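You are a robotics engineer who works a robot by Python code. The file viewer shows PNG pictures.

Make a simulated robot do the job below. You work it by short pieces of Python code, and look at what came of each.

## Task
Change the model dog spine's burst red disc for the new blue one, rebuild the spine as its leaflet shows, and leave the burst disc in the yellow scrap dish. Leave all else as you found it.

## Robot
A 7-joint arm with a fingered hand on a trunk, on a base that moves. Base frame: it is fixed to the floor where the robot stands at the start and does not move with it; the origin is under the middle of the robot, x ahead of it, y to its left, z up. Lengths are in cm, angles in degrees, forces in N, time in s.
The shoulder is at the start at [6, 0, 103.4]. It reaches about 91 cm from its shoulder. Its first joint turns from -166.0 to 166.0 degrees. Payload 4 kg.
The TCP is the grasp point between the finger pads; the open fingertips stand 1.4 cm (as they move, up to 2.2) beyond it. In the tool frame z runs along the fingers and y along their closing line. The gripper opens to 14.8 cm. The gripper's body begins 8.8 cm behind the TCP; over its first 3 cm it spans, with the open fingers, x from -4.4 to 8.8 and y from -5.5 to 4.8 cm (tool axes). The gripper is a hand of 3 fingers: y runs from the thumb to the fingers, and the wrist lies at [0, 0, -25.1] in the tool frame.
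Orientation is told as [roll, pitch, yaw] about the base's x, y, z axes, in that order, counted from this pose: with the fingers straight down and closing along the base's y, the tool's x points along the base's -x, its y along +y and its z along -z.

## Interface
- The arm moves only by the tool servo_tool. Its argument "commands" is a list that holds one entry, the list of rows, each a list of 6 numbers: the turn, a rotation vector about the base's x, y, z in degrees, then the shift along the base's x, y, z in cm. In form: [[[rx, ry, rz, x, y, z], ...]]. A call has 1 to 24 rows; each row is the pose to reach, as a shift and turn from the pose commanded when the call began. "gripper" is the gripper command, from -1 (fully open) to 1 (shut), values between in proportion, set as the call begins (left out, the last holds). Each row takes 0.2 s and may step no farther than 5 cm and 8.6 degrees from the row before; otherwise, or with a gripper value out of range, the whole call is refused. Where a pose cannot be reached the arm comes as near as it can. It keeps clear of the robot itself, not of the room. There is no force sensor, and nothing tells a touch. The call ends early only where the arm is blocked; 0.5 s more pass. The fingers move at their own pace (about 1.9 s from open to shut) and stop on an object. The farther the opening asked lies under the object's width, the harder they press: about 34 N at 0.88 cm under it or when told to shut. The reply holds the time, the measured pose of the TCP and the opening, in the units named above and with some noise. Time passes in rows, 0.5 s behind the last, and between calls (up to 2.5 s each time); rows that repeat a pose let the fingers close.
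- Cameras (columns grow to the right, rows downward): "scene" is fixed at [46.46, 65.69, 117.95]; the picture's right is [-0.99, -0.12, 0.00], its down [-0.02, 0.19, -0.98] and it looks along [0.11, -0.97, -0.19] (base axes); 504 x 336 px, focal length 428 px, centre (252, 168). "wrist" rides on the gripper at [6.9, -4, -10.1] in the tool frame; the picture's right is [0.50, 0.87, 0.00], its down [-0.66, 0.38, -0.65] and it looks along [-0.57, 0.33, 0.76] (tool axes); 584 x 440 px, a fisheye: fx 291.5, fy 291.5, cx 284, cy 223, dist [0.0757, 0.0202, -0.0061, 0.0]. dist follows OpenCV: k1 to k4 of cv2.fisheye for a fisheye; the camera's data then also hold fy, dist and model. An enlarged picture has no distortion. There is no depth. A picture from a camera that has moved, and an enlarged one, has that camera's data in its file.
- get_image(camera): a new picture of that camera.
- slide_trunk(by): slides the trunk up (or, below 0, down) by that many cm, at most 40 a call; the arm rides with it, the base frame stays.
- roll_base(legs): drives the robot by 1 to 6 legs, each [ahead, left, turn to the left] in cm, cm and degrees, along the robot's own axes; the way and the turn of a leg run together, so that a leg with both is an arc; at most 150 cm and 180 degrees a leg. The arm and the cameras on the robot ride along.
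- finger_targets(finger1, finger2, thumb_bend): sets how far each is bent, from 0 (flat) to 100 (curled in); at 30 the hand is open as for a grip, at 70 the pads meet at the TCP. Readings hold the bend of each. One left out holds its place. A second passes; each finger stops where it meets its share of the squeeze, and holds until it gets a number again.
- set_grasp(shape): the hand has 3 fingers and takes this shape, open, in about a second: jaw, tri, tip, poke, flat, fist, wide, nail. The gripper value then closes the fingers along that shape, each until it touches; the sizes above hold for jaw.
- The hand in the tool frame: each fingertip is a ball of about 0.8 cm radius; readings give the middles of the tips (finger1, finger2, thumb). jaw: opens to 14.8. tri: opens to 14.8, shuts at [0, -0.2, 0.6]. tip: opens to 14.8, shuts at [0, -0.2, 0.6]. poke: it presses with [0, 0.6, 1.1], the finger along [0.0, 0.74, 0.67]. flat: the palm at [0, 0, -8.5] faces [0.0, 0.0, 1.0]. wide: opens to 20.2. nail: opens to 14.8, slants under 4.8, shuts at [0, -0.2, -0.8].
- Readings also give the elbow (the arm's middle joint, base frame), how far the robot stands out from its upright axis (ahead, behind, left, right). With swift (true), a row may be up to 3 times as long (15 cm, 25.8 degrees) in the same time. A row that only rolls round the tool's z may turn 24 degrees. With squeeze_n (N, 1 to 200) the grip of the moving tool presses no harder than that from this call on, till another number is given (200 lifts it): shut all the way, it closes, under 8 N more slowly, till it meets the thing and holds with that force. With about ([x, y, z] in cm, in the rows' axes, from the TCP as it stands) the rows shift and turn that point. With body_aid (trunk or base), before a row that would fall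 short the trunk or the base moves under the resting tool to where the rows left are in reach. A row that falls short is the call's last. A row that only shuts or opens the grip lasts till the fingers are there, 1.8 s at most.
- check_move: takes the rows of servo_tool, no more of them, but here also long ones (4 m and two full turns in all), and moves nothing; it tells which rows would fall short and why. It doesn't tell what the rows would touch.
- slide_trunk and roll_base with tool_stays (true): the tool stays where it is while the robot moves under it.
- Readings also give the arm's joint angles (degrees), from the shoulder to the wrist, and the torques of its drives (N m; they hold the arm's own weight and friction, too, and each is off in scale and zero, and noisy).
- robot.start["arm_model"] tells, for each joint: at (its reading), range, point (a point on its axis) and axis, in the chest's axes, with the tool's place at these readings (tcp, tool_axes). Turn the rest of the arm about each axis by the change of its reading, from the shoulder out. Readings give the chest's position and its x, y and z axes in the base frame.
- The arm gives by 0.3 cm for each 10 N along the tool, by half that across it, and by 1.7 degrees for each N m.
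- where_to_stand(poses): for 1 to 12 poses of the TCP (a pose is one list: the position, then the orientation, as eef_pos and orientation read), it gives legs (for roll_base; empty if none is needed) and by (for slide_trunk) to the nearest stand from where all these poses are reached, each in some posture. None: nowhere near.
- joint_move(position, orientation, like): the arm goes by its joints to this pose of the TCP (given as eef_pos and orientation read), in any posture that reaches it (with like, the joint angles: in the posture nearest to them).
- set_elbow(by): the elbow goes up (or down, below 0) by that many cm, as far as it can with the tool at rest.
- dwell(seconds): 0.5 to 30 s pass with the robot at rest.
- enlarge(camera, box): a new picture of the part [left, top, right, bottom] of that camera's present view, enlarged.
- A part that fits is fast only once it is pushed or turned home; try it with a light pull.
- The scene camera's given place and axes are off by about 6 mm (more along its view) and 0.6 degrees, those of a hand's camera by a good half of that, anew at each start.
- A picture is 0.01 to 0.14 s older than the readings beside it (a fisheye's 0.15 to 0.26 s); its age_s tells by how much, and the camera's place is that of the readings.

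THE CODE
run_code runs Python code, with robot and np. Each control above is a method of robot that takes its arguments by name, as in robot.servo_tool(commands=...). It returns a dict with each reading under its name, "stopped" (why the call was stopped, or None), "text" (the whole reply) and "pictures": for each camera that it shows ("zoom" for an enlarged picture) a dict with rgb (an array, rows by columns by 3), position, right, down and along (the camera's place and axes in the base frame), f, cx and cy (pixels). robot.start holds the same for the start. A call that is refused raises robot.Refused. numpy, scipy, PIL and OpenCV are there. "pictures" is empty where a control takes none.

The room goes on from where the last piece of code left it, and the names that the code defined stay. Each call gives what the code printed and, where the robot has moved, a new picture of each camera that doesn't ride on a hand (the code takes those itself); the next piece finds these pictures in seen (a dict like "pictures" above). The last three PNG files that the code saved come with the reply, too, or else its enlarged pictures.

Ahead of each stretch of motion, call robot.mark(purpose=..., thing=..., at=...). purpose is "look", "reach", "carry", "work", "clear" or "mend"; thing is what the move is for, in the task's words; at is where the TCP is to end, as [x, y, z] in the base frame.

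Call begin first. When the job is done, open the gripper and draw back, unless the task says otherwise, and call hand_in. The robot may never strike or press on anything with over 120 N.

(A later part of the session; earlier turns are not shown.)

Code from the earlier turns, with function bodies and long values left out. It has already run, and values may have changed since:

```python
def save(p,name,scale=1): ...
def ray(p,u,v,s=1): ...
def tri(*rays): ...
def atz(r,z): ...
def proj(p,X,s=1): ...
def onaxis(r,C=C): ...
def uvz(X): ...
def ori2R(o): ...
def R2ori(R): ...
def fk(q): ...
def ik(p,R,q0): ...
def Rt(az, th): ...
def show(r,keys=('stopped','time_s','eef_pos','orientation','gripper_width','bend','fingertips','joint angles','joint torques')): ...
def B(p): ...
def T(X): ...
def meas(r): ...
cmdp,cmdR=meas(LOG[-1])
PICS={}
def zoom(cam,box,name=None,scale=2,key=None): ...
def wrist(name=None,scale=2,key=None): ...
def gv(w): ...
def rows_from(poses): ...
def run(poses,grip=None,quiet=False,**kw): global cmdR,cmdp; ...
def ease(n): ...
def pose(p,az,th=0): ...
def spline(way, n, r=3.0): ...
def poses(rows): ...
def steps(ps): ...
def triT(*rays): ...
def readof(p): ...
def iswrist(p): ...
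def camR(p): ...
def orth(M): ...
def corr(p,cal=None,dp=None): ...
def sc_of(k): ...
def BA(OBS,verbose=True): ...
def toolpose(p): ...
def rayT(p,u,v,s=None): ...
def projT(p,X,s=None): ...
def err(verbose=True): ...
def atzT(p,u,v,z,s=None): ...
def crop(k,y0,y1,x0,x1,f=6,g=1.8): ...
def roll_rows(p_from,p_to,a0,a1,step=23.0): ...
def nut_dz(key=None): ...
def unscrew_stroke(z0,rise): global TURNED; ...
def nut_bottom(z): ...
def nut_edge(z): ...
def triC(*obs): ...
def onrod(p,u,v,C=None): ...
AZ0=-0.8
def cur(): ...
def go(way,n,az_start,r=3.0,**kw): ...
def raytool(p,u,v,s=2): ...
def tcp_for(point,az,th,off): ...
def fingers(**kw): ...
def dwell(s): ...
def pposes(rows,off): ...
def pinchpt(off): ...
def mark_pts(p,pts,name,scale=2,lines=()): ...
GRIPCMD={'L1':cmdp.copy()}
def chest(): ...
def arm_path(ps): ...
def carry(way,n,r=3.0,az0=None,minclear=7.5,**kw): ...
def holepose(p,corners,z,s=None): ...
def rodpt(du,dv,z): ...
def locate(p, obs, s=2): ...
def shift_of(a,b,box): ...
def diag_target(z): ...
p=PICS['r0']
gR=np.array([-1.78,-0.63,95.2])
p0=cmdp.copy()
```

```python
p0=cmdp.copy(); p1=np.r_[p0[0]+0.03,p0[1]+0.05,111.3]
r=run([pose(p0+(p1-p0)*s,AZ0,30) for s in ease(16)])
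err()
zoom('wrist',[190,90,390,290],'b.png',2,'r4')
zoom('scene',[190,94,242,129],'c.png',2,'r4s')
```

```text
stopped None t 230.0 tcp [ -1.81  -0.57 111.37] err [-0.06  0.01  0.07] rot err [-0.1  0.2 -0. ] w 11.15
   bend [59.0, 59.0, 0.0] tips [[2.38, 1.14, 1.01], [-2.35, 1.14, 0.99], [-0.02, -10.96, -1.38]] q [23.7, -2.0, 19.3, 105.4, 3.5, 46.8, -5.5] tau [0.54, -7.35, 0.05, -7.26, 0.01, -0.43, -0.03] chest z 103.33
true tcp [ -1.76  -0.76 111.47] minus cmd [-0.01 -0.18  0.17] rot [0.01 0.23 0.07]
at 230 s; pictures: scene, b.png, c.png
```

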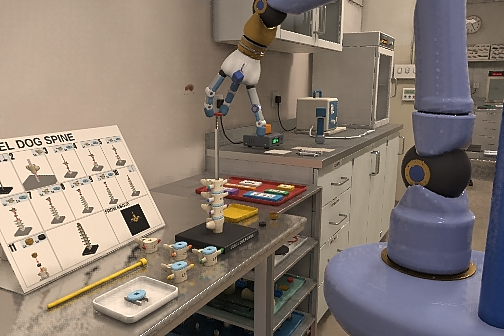

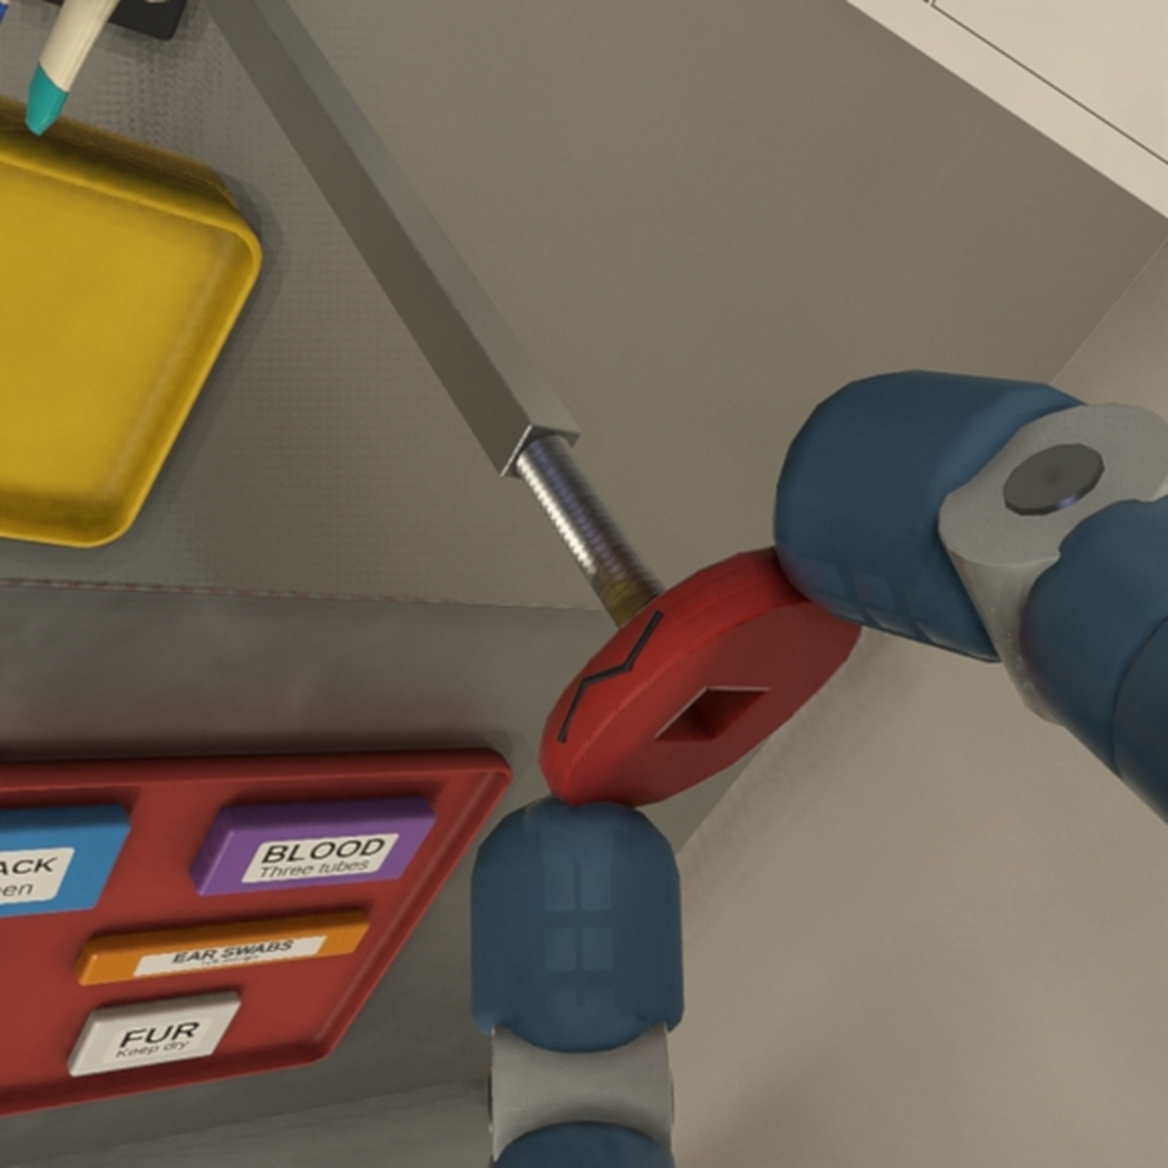

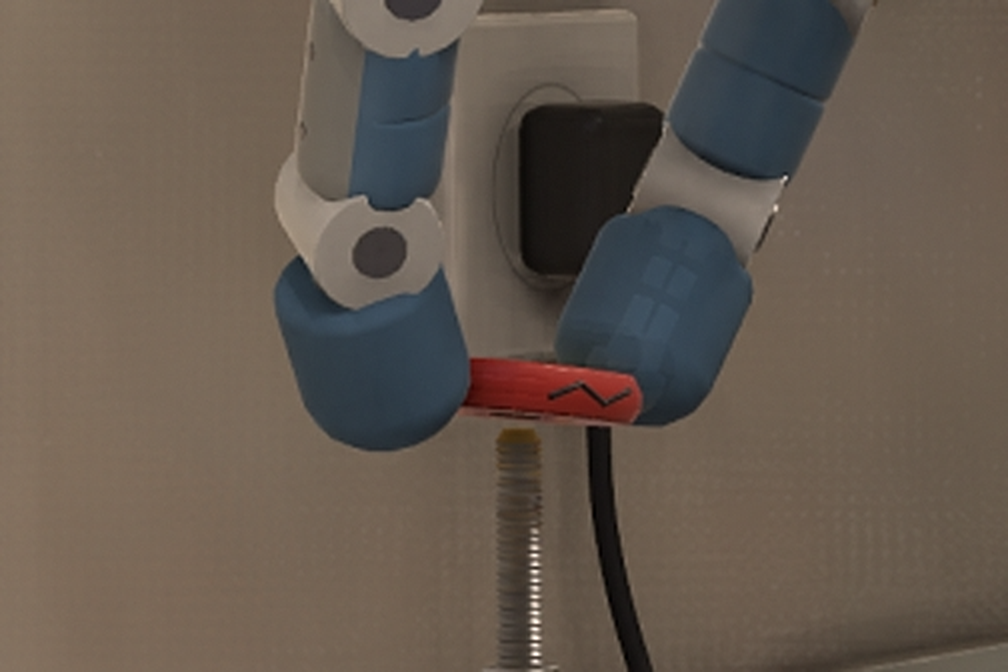

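```python
p0=cmdp.copy()
r=carry([[p0[0],p0[1]-0.3,113.2,AZ0,30],[1.5,-12,110,AZ0,22],[5.8,-18.2,95,AZ0,8],[5.8,-18.2,83.3,AZ0,3]],20,r=[1.2,7,7],minclear=5)
err()
zoom('wrist',[150,60,450,360],'b.png',2,'r5')
zoom('scene',[205,180,285,235],'c.png',2,'r5s')
```

```text
steps (np.float64(2.72), np.float64(2.28)) clear 11.3 q end [ 25.  50.   8.  73.  -6.  55. -16.] every row is in reach
stopped None t 234.3 tcp [  5.82 -18.11  83.38] err [0.02 0.09 0.08] rot err [-0.1 -0.1  0. ] w 11.15
   bend [59.0, 59.0, 0.0] tips [[2.38, 1.14, 1.01], [-2.35, 1.14, 0.99], [-0.02, -10.96, -1.38]] q [26.0, 49.3, 9.7, 73.4, -7.8, 54.9, -15.0] tau [0.31, -18.69, 1.17, -5.79, 0.01, -0.1, 0.0] chest z 103.28
true tcp [  5.85 -18.41  83.5 ] minus cmd [ 0.05 -0.21  0.2 ] rot [-0.2  -0.19 -0.04]
at 234 s; pictures: scene, b.png, c.png
```

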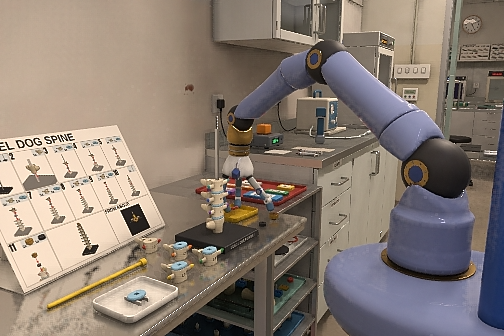

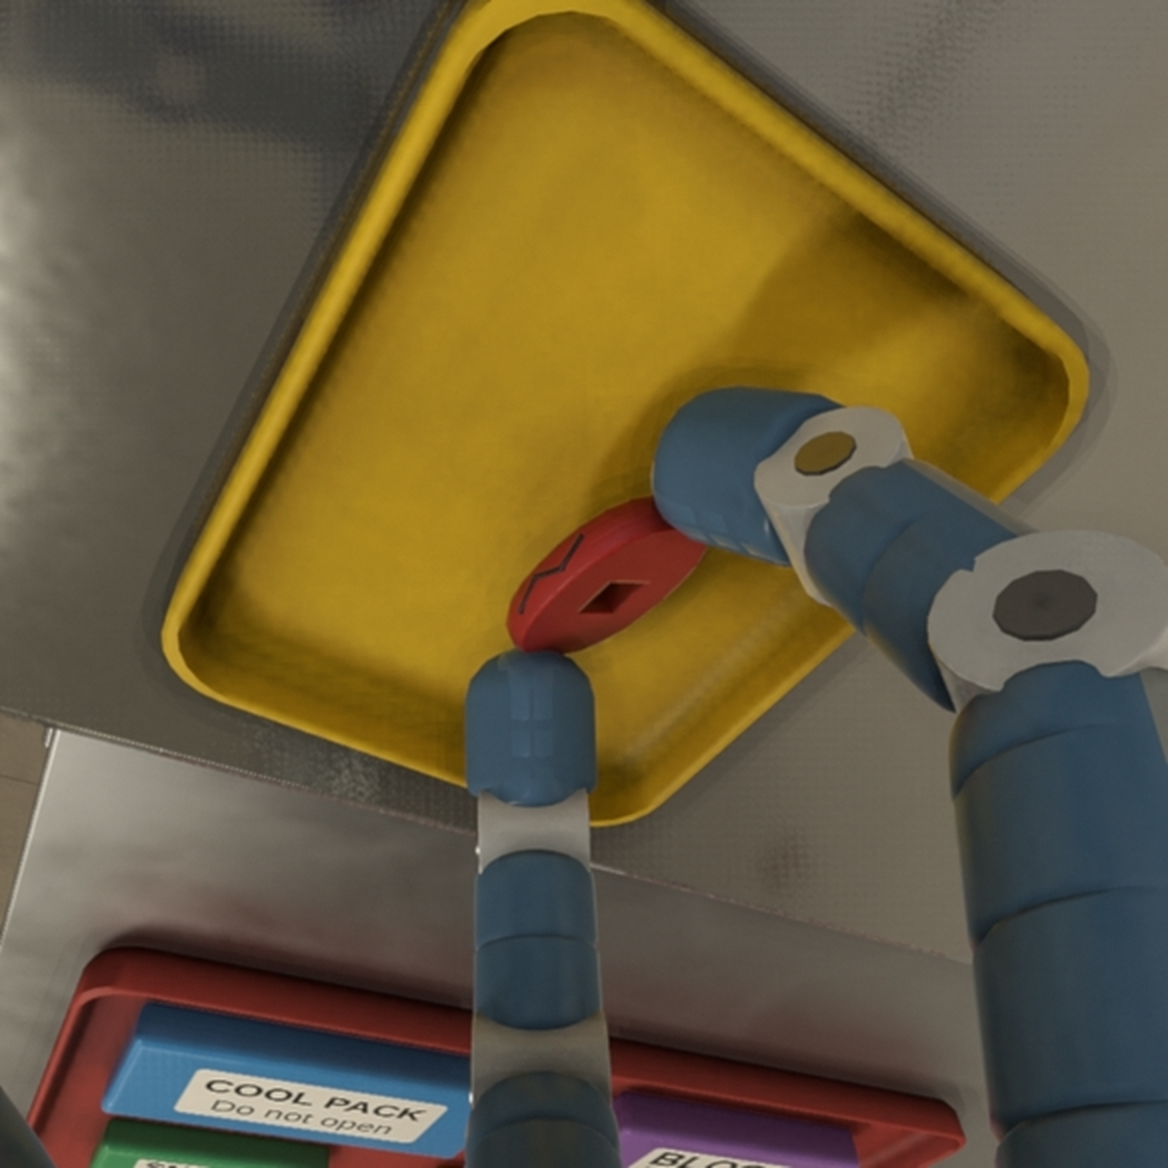

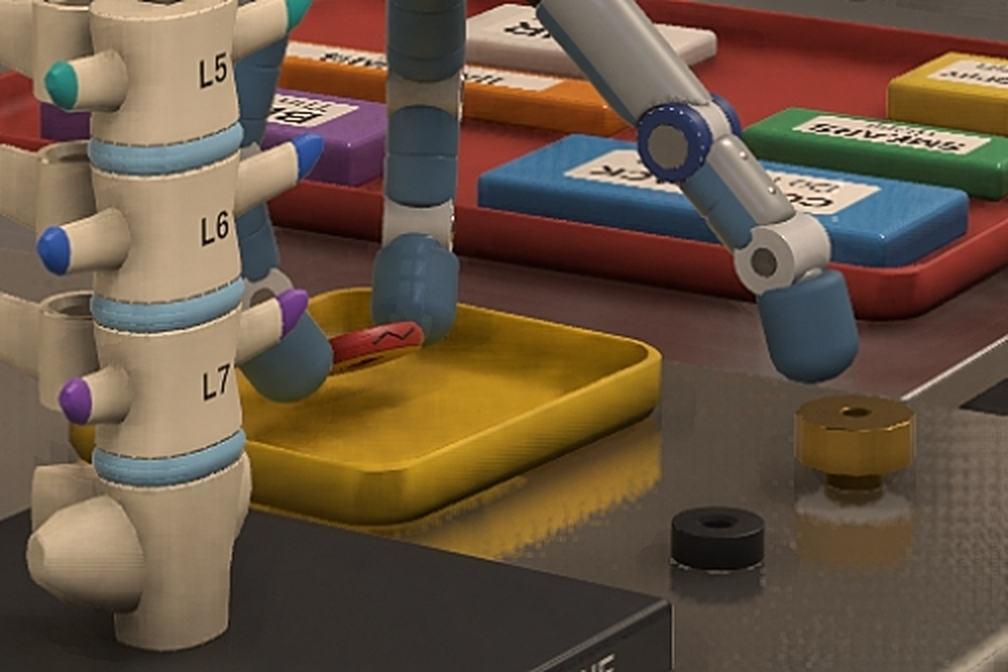

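```python
print(raytool(PICS['r4'],711,713),raytool(PICS['r5'],615,597))
p0=cmdp.copy()
r=run([pose([p0[0],p0[1],z],AZ0,3) for z in (82.9,82.5,82.3)])
robot.mark(purpose='clear',thing='burst red disc',at=B(cmdp+[0,0,5]).tolist())
fingers(finger1=56,finger2=56)
zoom('wrist',[150,60,450,360],'b.png',2,'r6')
zoom('scene',[205,180,285,235],'c.png',2,'r6s')
```

```text
(array([  6.94,  -4.37, -10.02]), array([-0.49,  0.39,  0.78])) (array([  6.94,  -4.37, -10.02]), array([-0.49,  0.39,  0.78]))
stopped None t 235.2 tcp [  5.78 -18.19  82.48] err [-0.02  0.01  0.18] rot err [-0.1 -0.2  0. ] w 11.15
   bend [59.0, 59.0, 0.0] tips [[2.38, 1.14, 1.01], [-2.35, 1.14, 0.99], [-0.02, -10.96, -1.38]] q [26.0, 50.1, 9.6, 73.7, -7.9, 53.7, -15.0] tau [0.24, -18.49, 1.18, -5.65, 0.06, -0.21, 0.02] chest z 103.28
t 236.5 bend [55.0, 55.0, 0.0] tips [[3.0, 1.82, 0.64], [-3.11, 1.88, 0.62], [-0.02, -10.96, -1.38]] stopped None
at 236 s; pictures: scene, b.png, c.png
```

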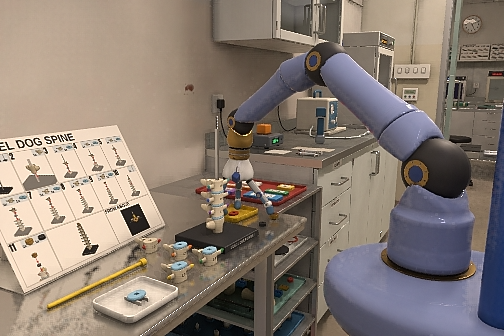

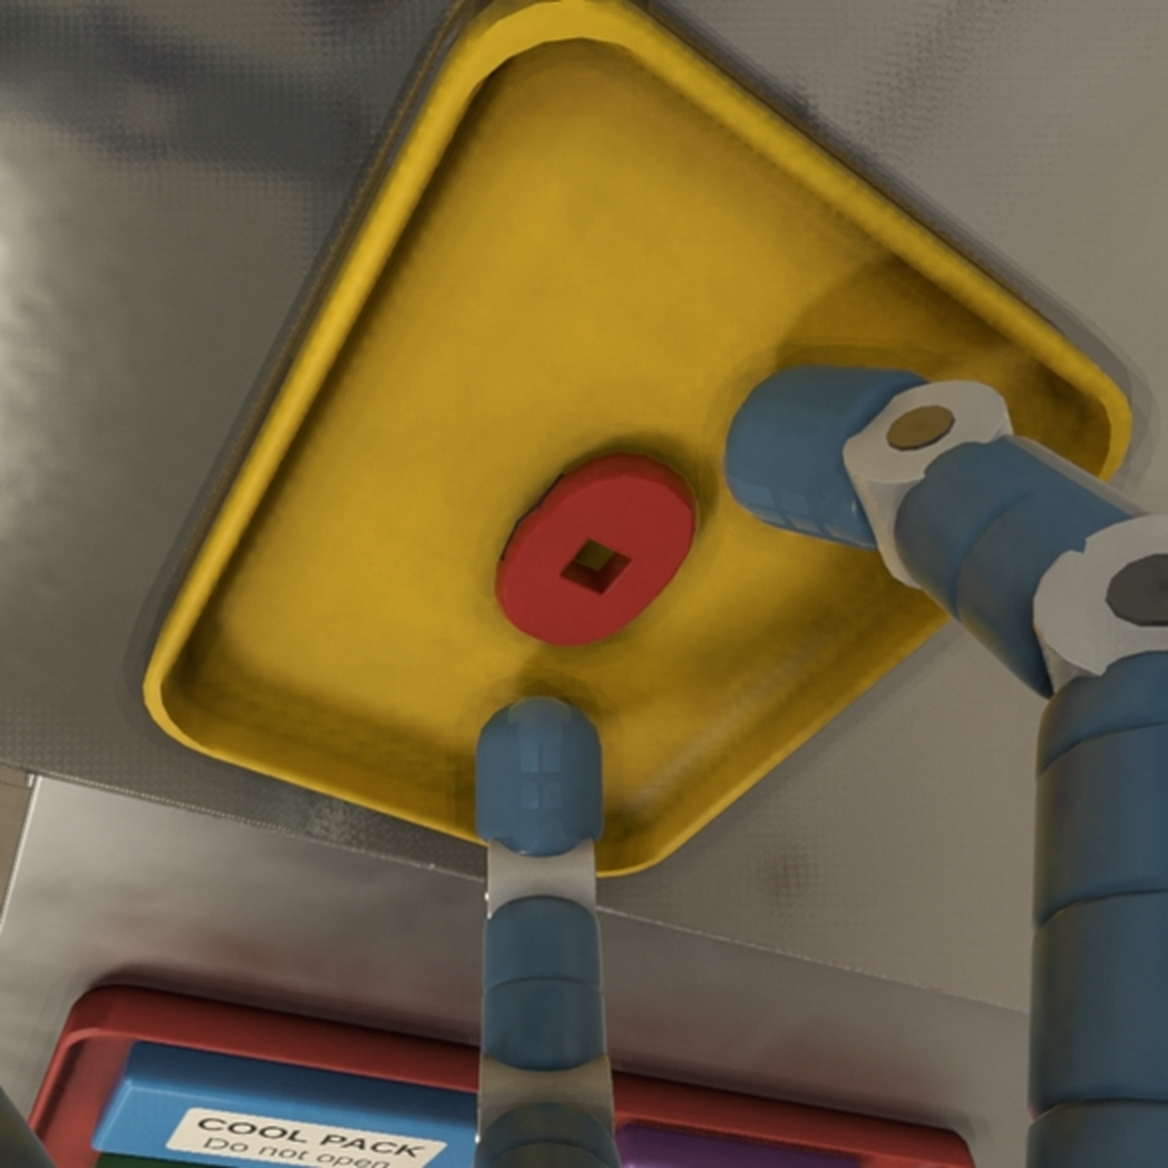

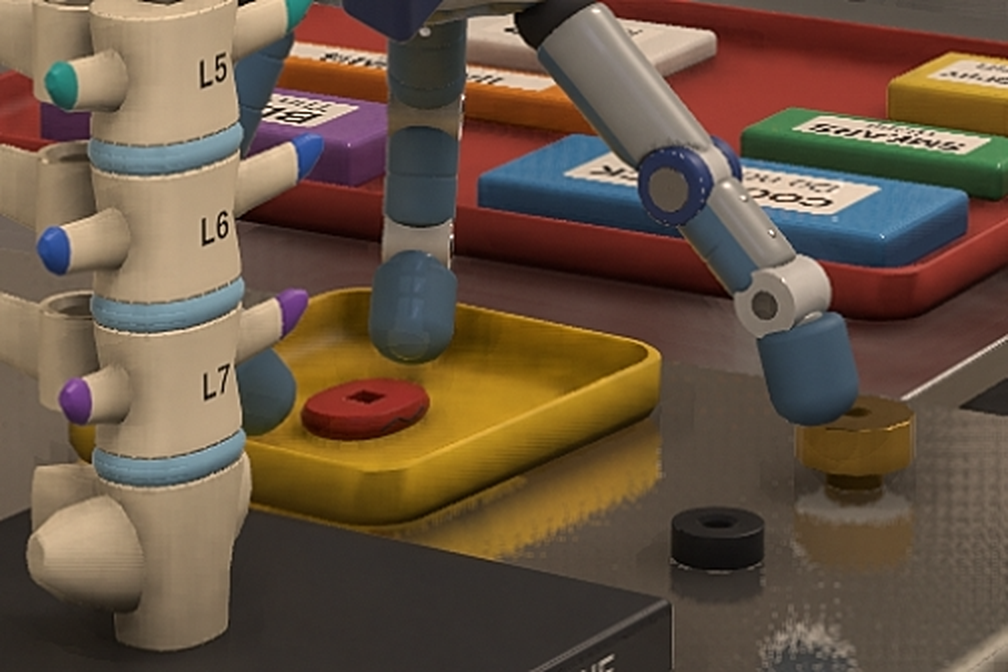

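```python
BD=np.array([-6.47,32.45,81.36]); AB=-2.0
gB=np.r_[BD[:2]-1.54*np.array([np.cos(np.radians(AB)),np.sin(np.radians(AB))]),81.55]-np.array([-0.03,-0.15,0.2]); print(gB)
robot.mark(purpose='reach',thing='new blue disc',at=B(gB).tolist())
p0=cmdp.copy()
r=carry([[p0[0],p0[1],91,AZ0,4],[-10,-13,94,AZ0,22],[-10,20,93,AB,30],[gB[0],gB[1],90,AB,30],[gB[0],gB[1],83.4,AB,30]],24,r=[4,8,8,4],minclear=5)
err()
zoom('wrist',[190,90,390,290],'b.png',2,'b0')
zoom('scene',[105,270,175,317],'c.png',2.5,'b0s')
```

```text
[-7.98 32.65 81.35]
steps (np.float64(4.21), np.float64(3.69)) clear 13.7 q end [-22.  36.  32. 114. -78.  40. 113.] every row is in reach
stopped None t 241.8 tcp [-7.96 32.86 83.64] err [0.02 0.21 0.24] rot err [-0.1  0.1 -0.1] w 11.63
   bend [56.0, 56.0, 0.0] tips [[2.92, 1.66, 0.55], [-3.0, 1.77, 0.63], [-0.02, -10.96, -1.38]] q [-19.4, 37.5, 35.4, 113.5, -79.4, 42.7, 113.1] tau [0.13, -13.95, 2.62, -4.47, -0.35, 0.07, 0.02] chest z 103.4
true tcp [-7.95 32.62 83.61] minus cmd [ 0.03 -0.03  0.21] rot [-0.07  0.19 -0.12]
at 242 s; pictures: scene, b.png, c.png
```

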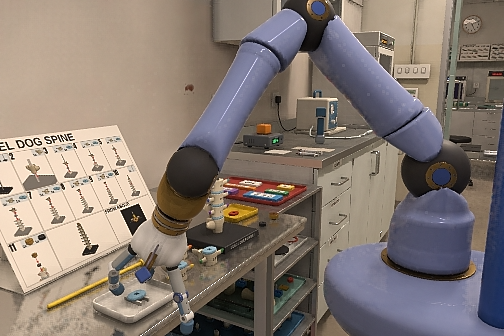

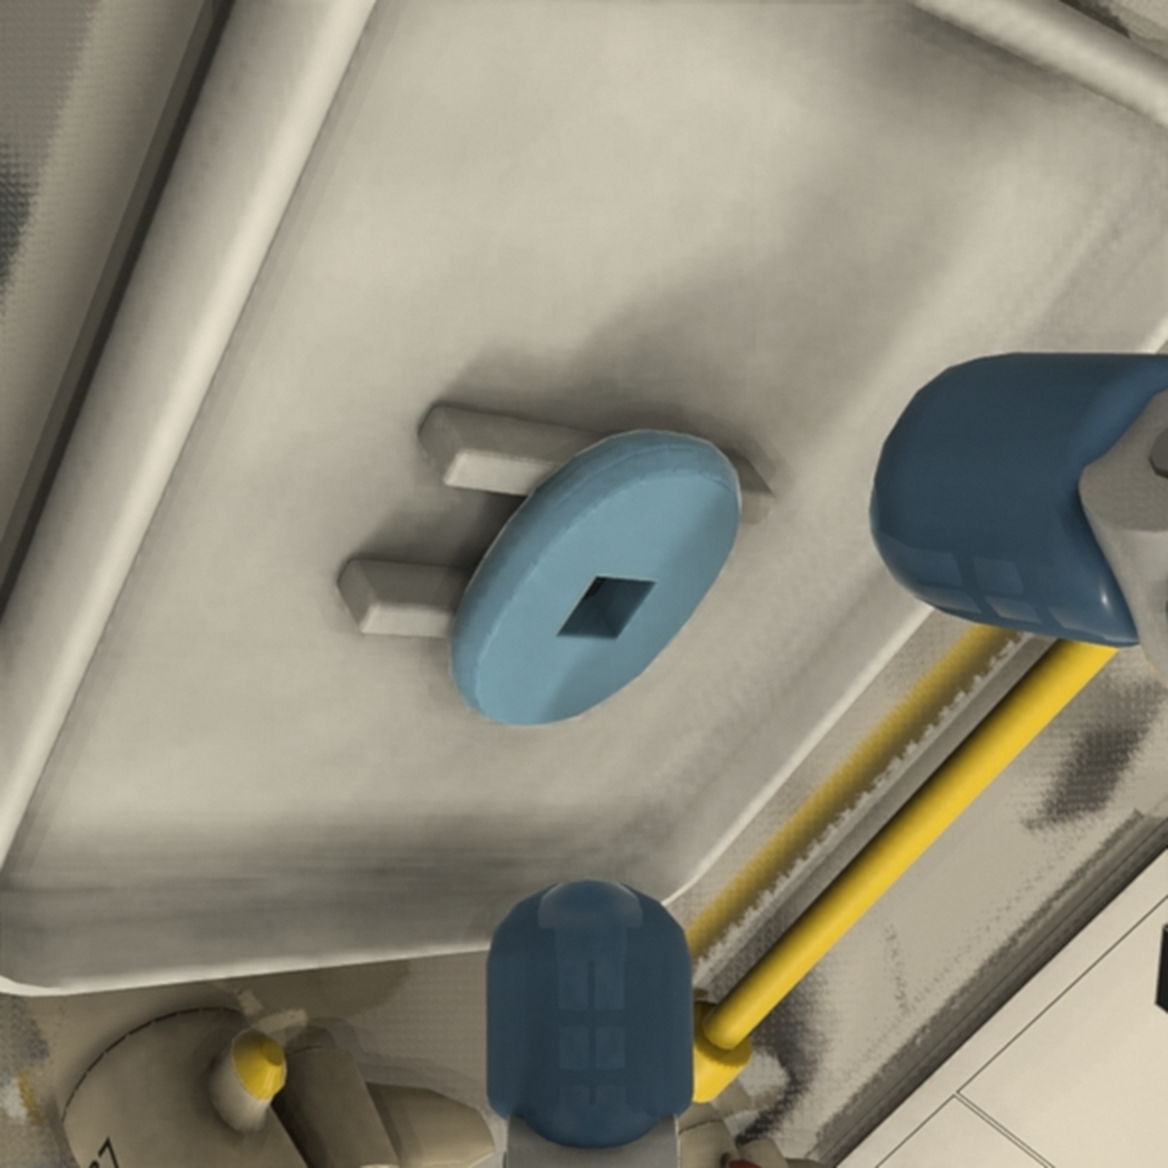

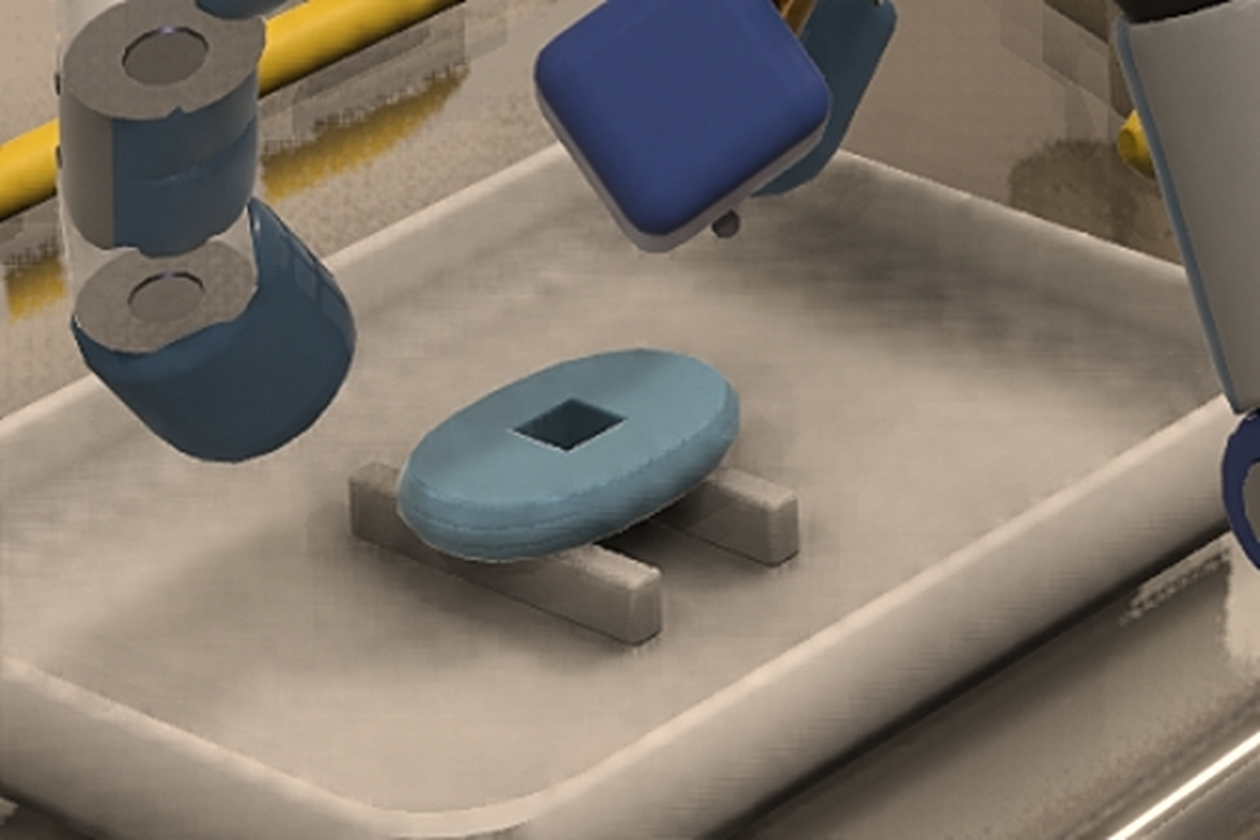

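```python
p=PICS['b0']; s=PICS['b0s']
cw=[(596,575),(656,580),(617,638),(557,636)]; cs=[(572,397),(626,419),(568,451),(513,430)]
print(holepose(p,cw,81.66)); print(holepose(s,cs,81.66))
print(triC(('b0',*np.mean(cw,0)),('b0s',*np.mean(cs,0))))
print(triC(('b0',443,485),('b0s',662,572)), triC(('b0',362,632),('b0s',797,490)))
print(triC(('b0',419,432),('b0s',640,645)))
print(toolpose(p)[0])
```

```text
(array([-6.47, 32.27, 81.66]), np.float64(0.5984272120525639), np.float64(0.7822903416504999))
(array([-6.46, 32.45, 81.66]), np.float64(-0.9780331547685328), np.float64(0.7775524757444148))
(array([-5.94, 31.91, 81.26]), array([0.05, 0.05]))
(array([-8.2 , 32.87, 80.77]), array([0.08, 0.08])) (array([-8.44, 31.28, 81.02]), array([0.08, 0.08]))
(array([-7.96, 32.85, 79.92]), array([0.16, 0.16]))
[-7.95 32.62 83.61]
at 242 s; pictures: none, as the robot has not moved
```

```python
AB=-0.3; gB=np.array([-8.03,32.42,81.38])
r=go([[gB[0],gB[1],82.6,AB,30],[*gB,AB,30]],5,-2.0,r=0.5)
err()
zoom('wrist',[190,90,390,290],'b.png',2,'b1')
zoom('scene',[105,270,175,317],'c.png',2.5,'b1s')
```

```text
steps (np.float64(0.57), np.float64(0.79))
stopped None t 243.0 tcp [-8.07 32.51 81.52] err [-0.04  0.09  0.14] rot err [-0.2  0.2 -0.1] w 11.63
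   bend [56.0, 56.0, 0.0] tips [[2.92, 1.66, 0.55], [-3.0, 1.77, 0.63], [-0.02, -10.96, -1.38]] q [-20.1, 39.2, 33.6, 114.7, -84.1, 40.7, 116.2] tau [0.36, -13.87, 2.56, -4.09, -0.32, 0.1, 0.02] chest z 103.4
true tcp [-8.07 32.3  81.7 ] minus cmd [-0.04 -0.12  0.32] rot [-0.27  0.22  0.03]
at 243 s; pictures: scene, b.png, c.png
```

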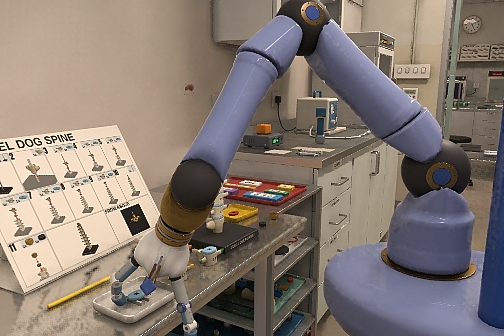

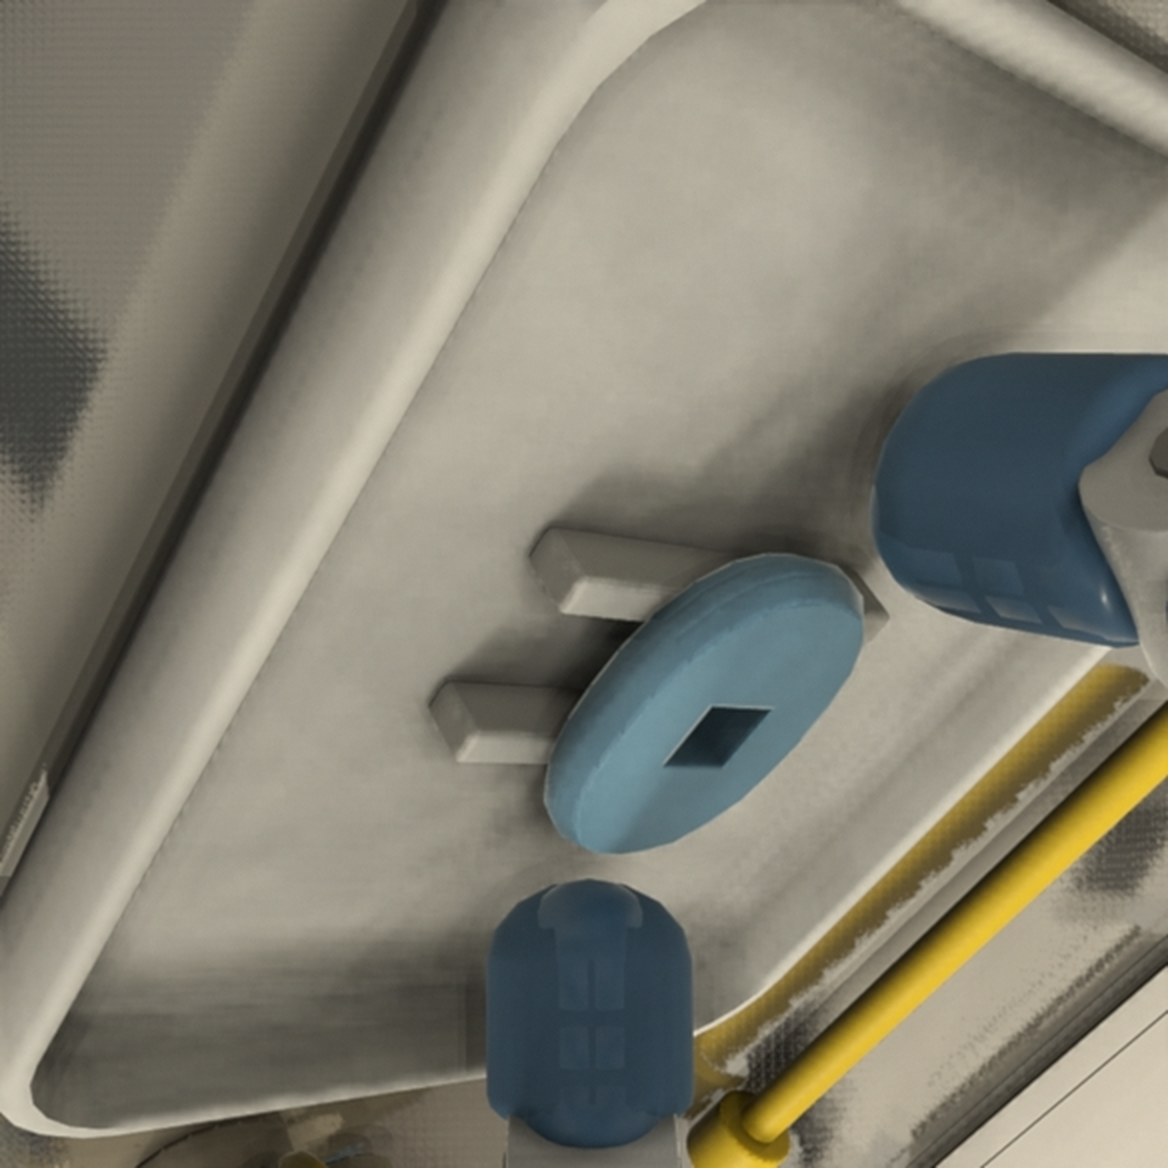

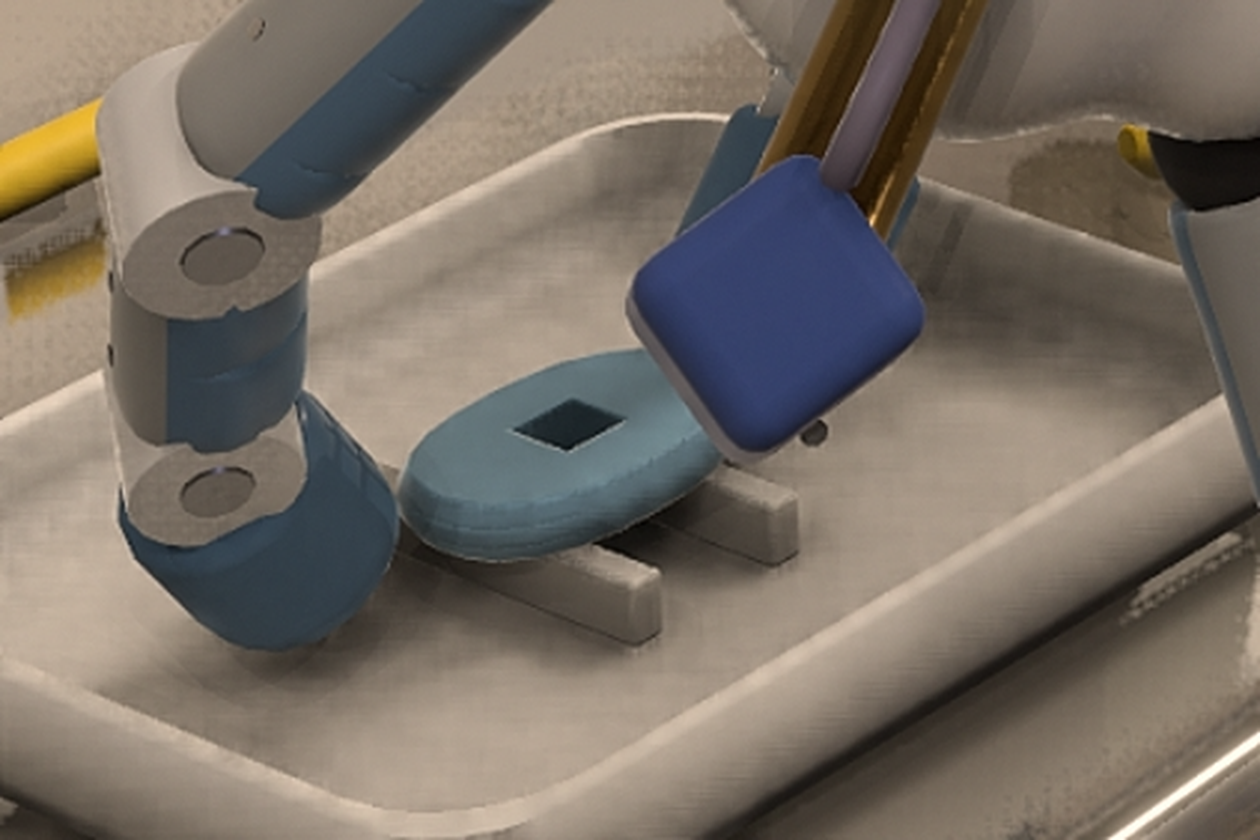

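```python
GRIPCMD['blue']=cmdp.copy()
fingers(finger1=72,finger2=72)
zoom('wrist',[190,90,390,290],'a.png',2,'b2')
robot.mark(purpose='carry',thing='new blue disc',at=B([-1.75,-0.6,95.3]).tolist())
p0=cmdp.copy()
r=run([pose(p0+np.array([0,0,2.0])*s,AB,30) for s in ease(4)])
err()
zoom('wrist',[190,90,390,290],'b.png',2,'b3')
zoom('scene',[105,262,175,309],'c.png',2.5,'b3s')
```

```text
t 244.2 bend [59.0, 58.0, 0.0] tips [[2.42, 1.33, 0.89], [-2.44, 1.29, 0.98], [-0.02, -10.96, -1.38]] stopped None
stopped None t 245.4 tcp [-7.98 32.42 83.6 ] err [0.05 0.   0.22] rot err [-0.1  0.1 -0.2] w 11.15
   bend [59.0, 58.0, 0.0] tips [[2.32, 1.27, 1.06], [-2.44, 1.29, 0.98], [-0.02, -10.96, -1.38]] q [-18.9, 36.6, 35.0, 114.8, -80.3, 41.1, 112.3] tau [0.5, -13.61, 2.75, -4.8, -0.25, 0.25, -0.04] chest z 103.4
true tcp [-7.99 32.21 83.59] minus cmd [ 0.04 -0.21  0.21] rot [-0.12  0.13 -0.04]
at 245 s; pictures: scene, a.png, b.png, c.png
```

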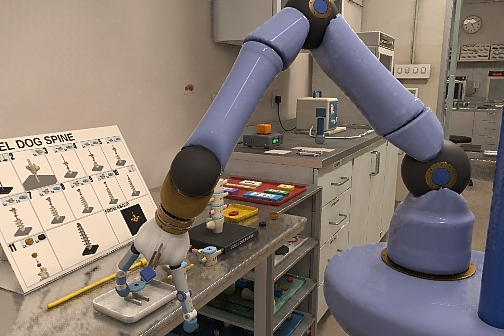

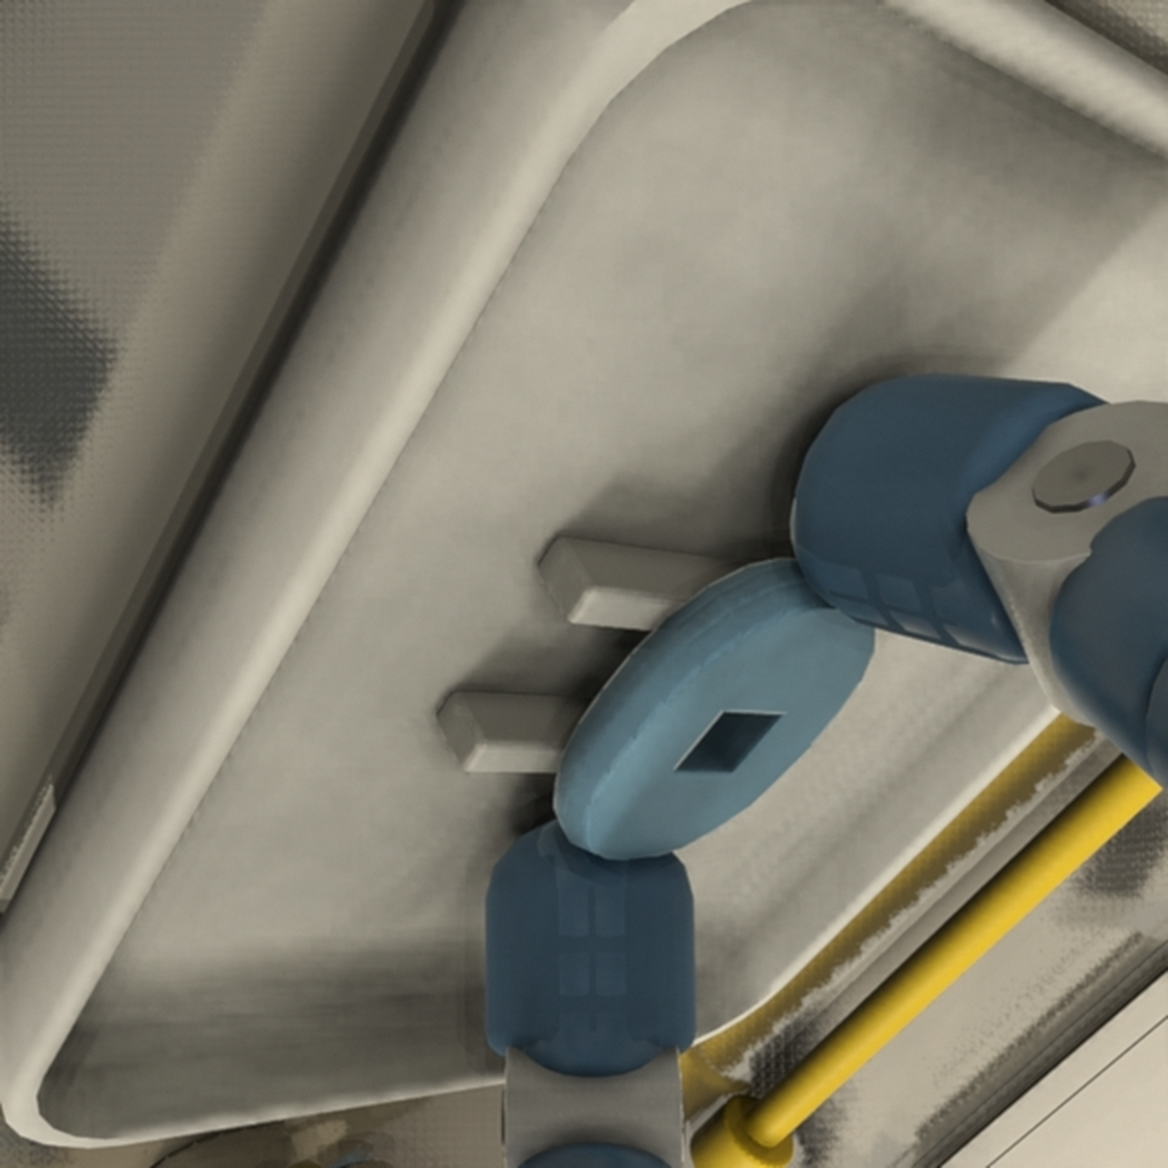

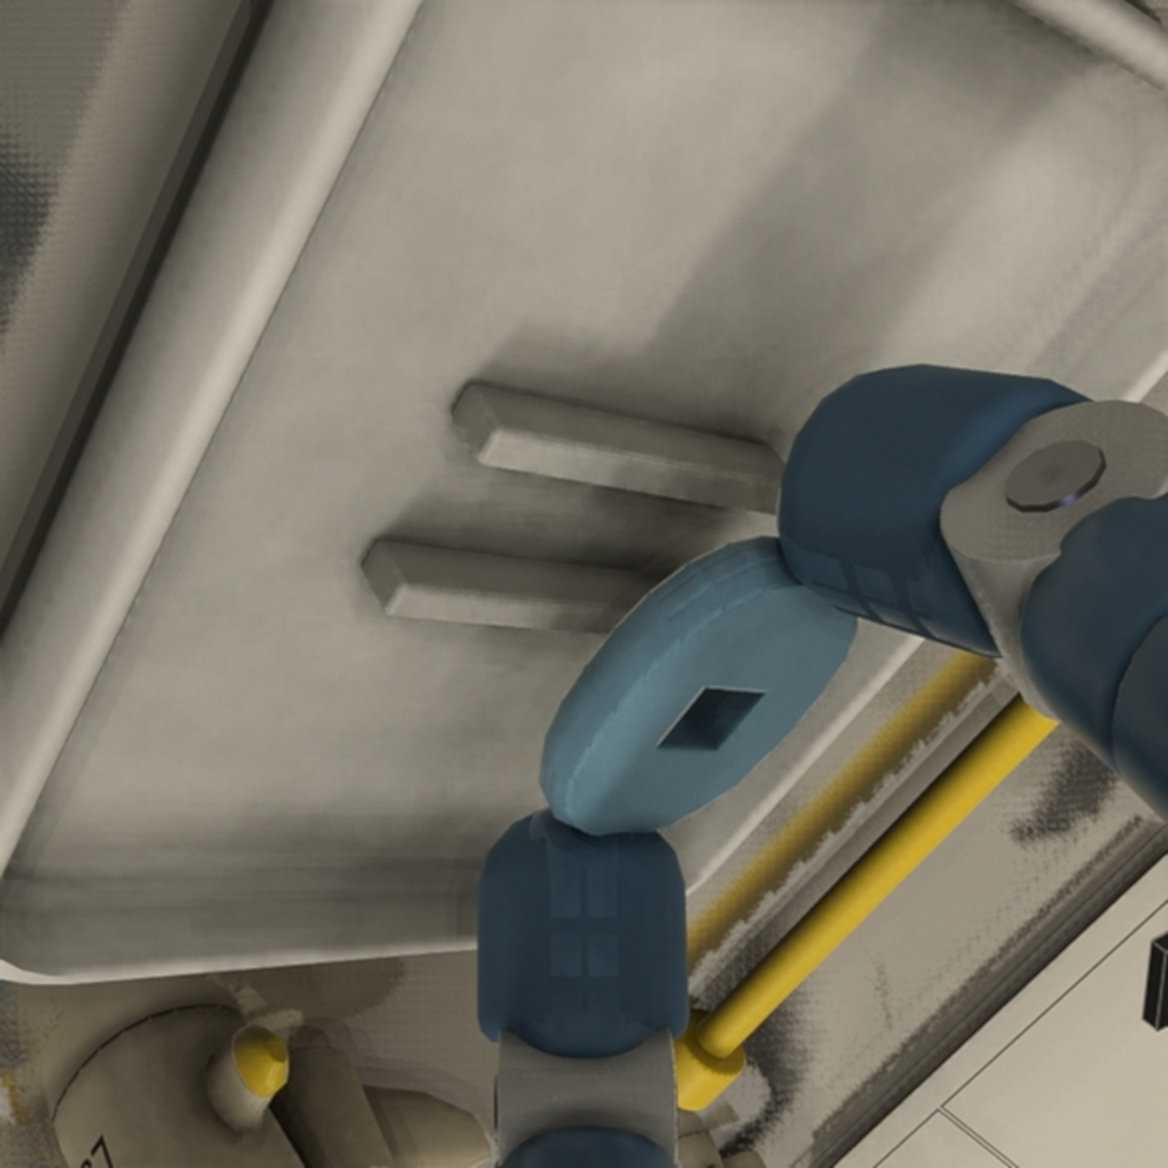

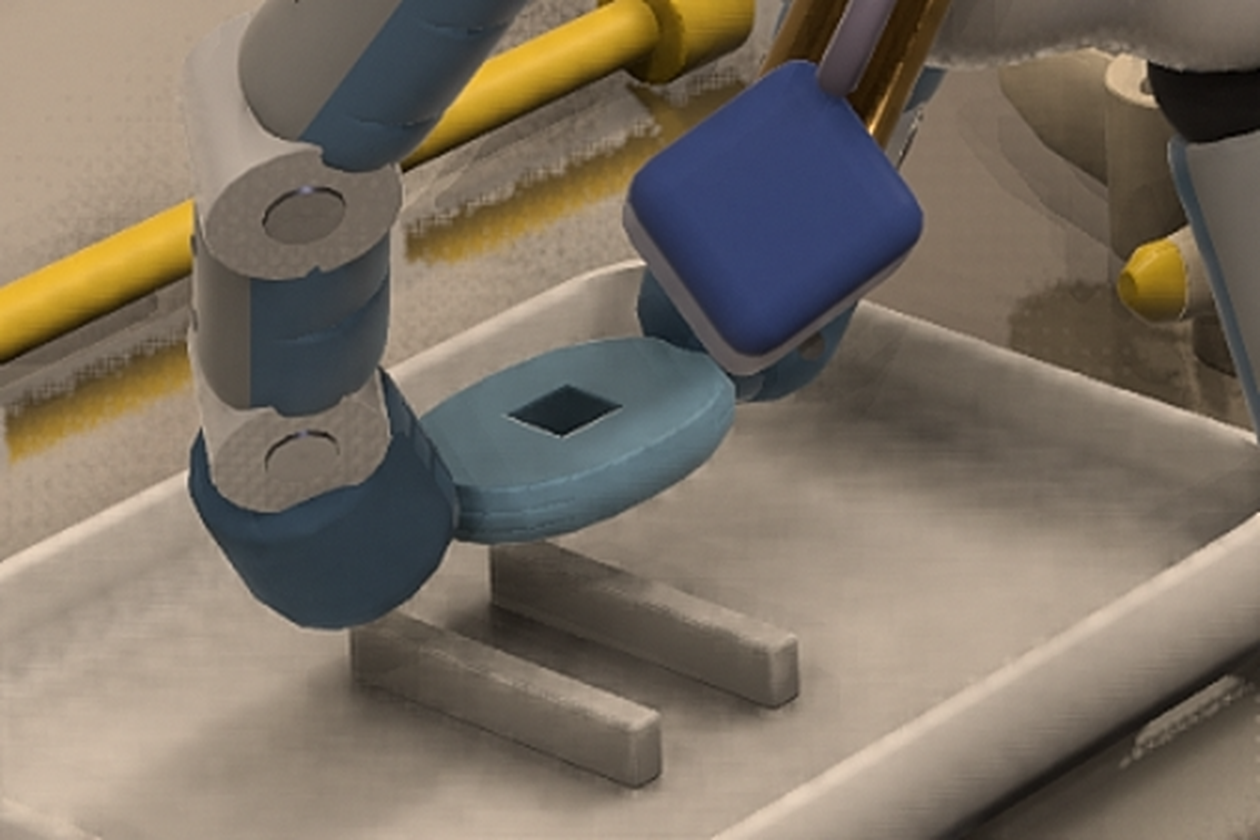

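```python
p0=cmdp.copy()
r=carry([[p0[0],p0[1],95,AB,30],[-4,10,115,AZ0,30],[-1.75,-0.58,114.5,AZ0,30],[-1.75,-0.58,111.6,AZ0,30]],22,r=[6,7,2],minclear=4)
err()
zoom('wrist',[190,90,390,290],'b.png',2,'b4')
zoom('scene',[190,94,242,129],'c.png',2.5,'b4s')
```

```text
steps (np.float64(3.29), np.float64(0.05)) clear 10.9 q end [ 29.  -2.  24. 105.   4.  47.  -6.] every row is in reach
stopped None t 250.2 tcp [ -1.89  -0.67 111.64] err [-0.14 -0.09  0.04] rot err [0.1 0.2 0.1] w 11.14
   bend [59.0, 58.0, 0.0] tips [[2.32, 1.27, 1.06], [-2.42, 1.15, 1.0], [-0.02, -10.96, -1.38]] q [29.1, -2.2, 24.5, 105.0, 3.9, 47.3, -5.8] tau [0.15, -7.39, 0.3, -7.11, 0.0, -0.53, 0.03] chest z 103.38
true tcp [ -1.76  -0.94 111.64] minus cmd [-0.01 -0.36  0.04] rot [0.01 0.14 0.15]
at 250 s; pictures: scene, b.png, c.png
```

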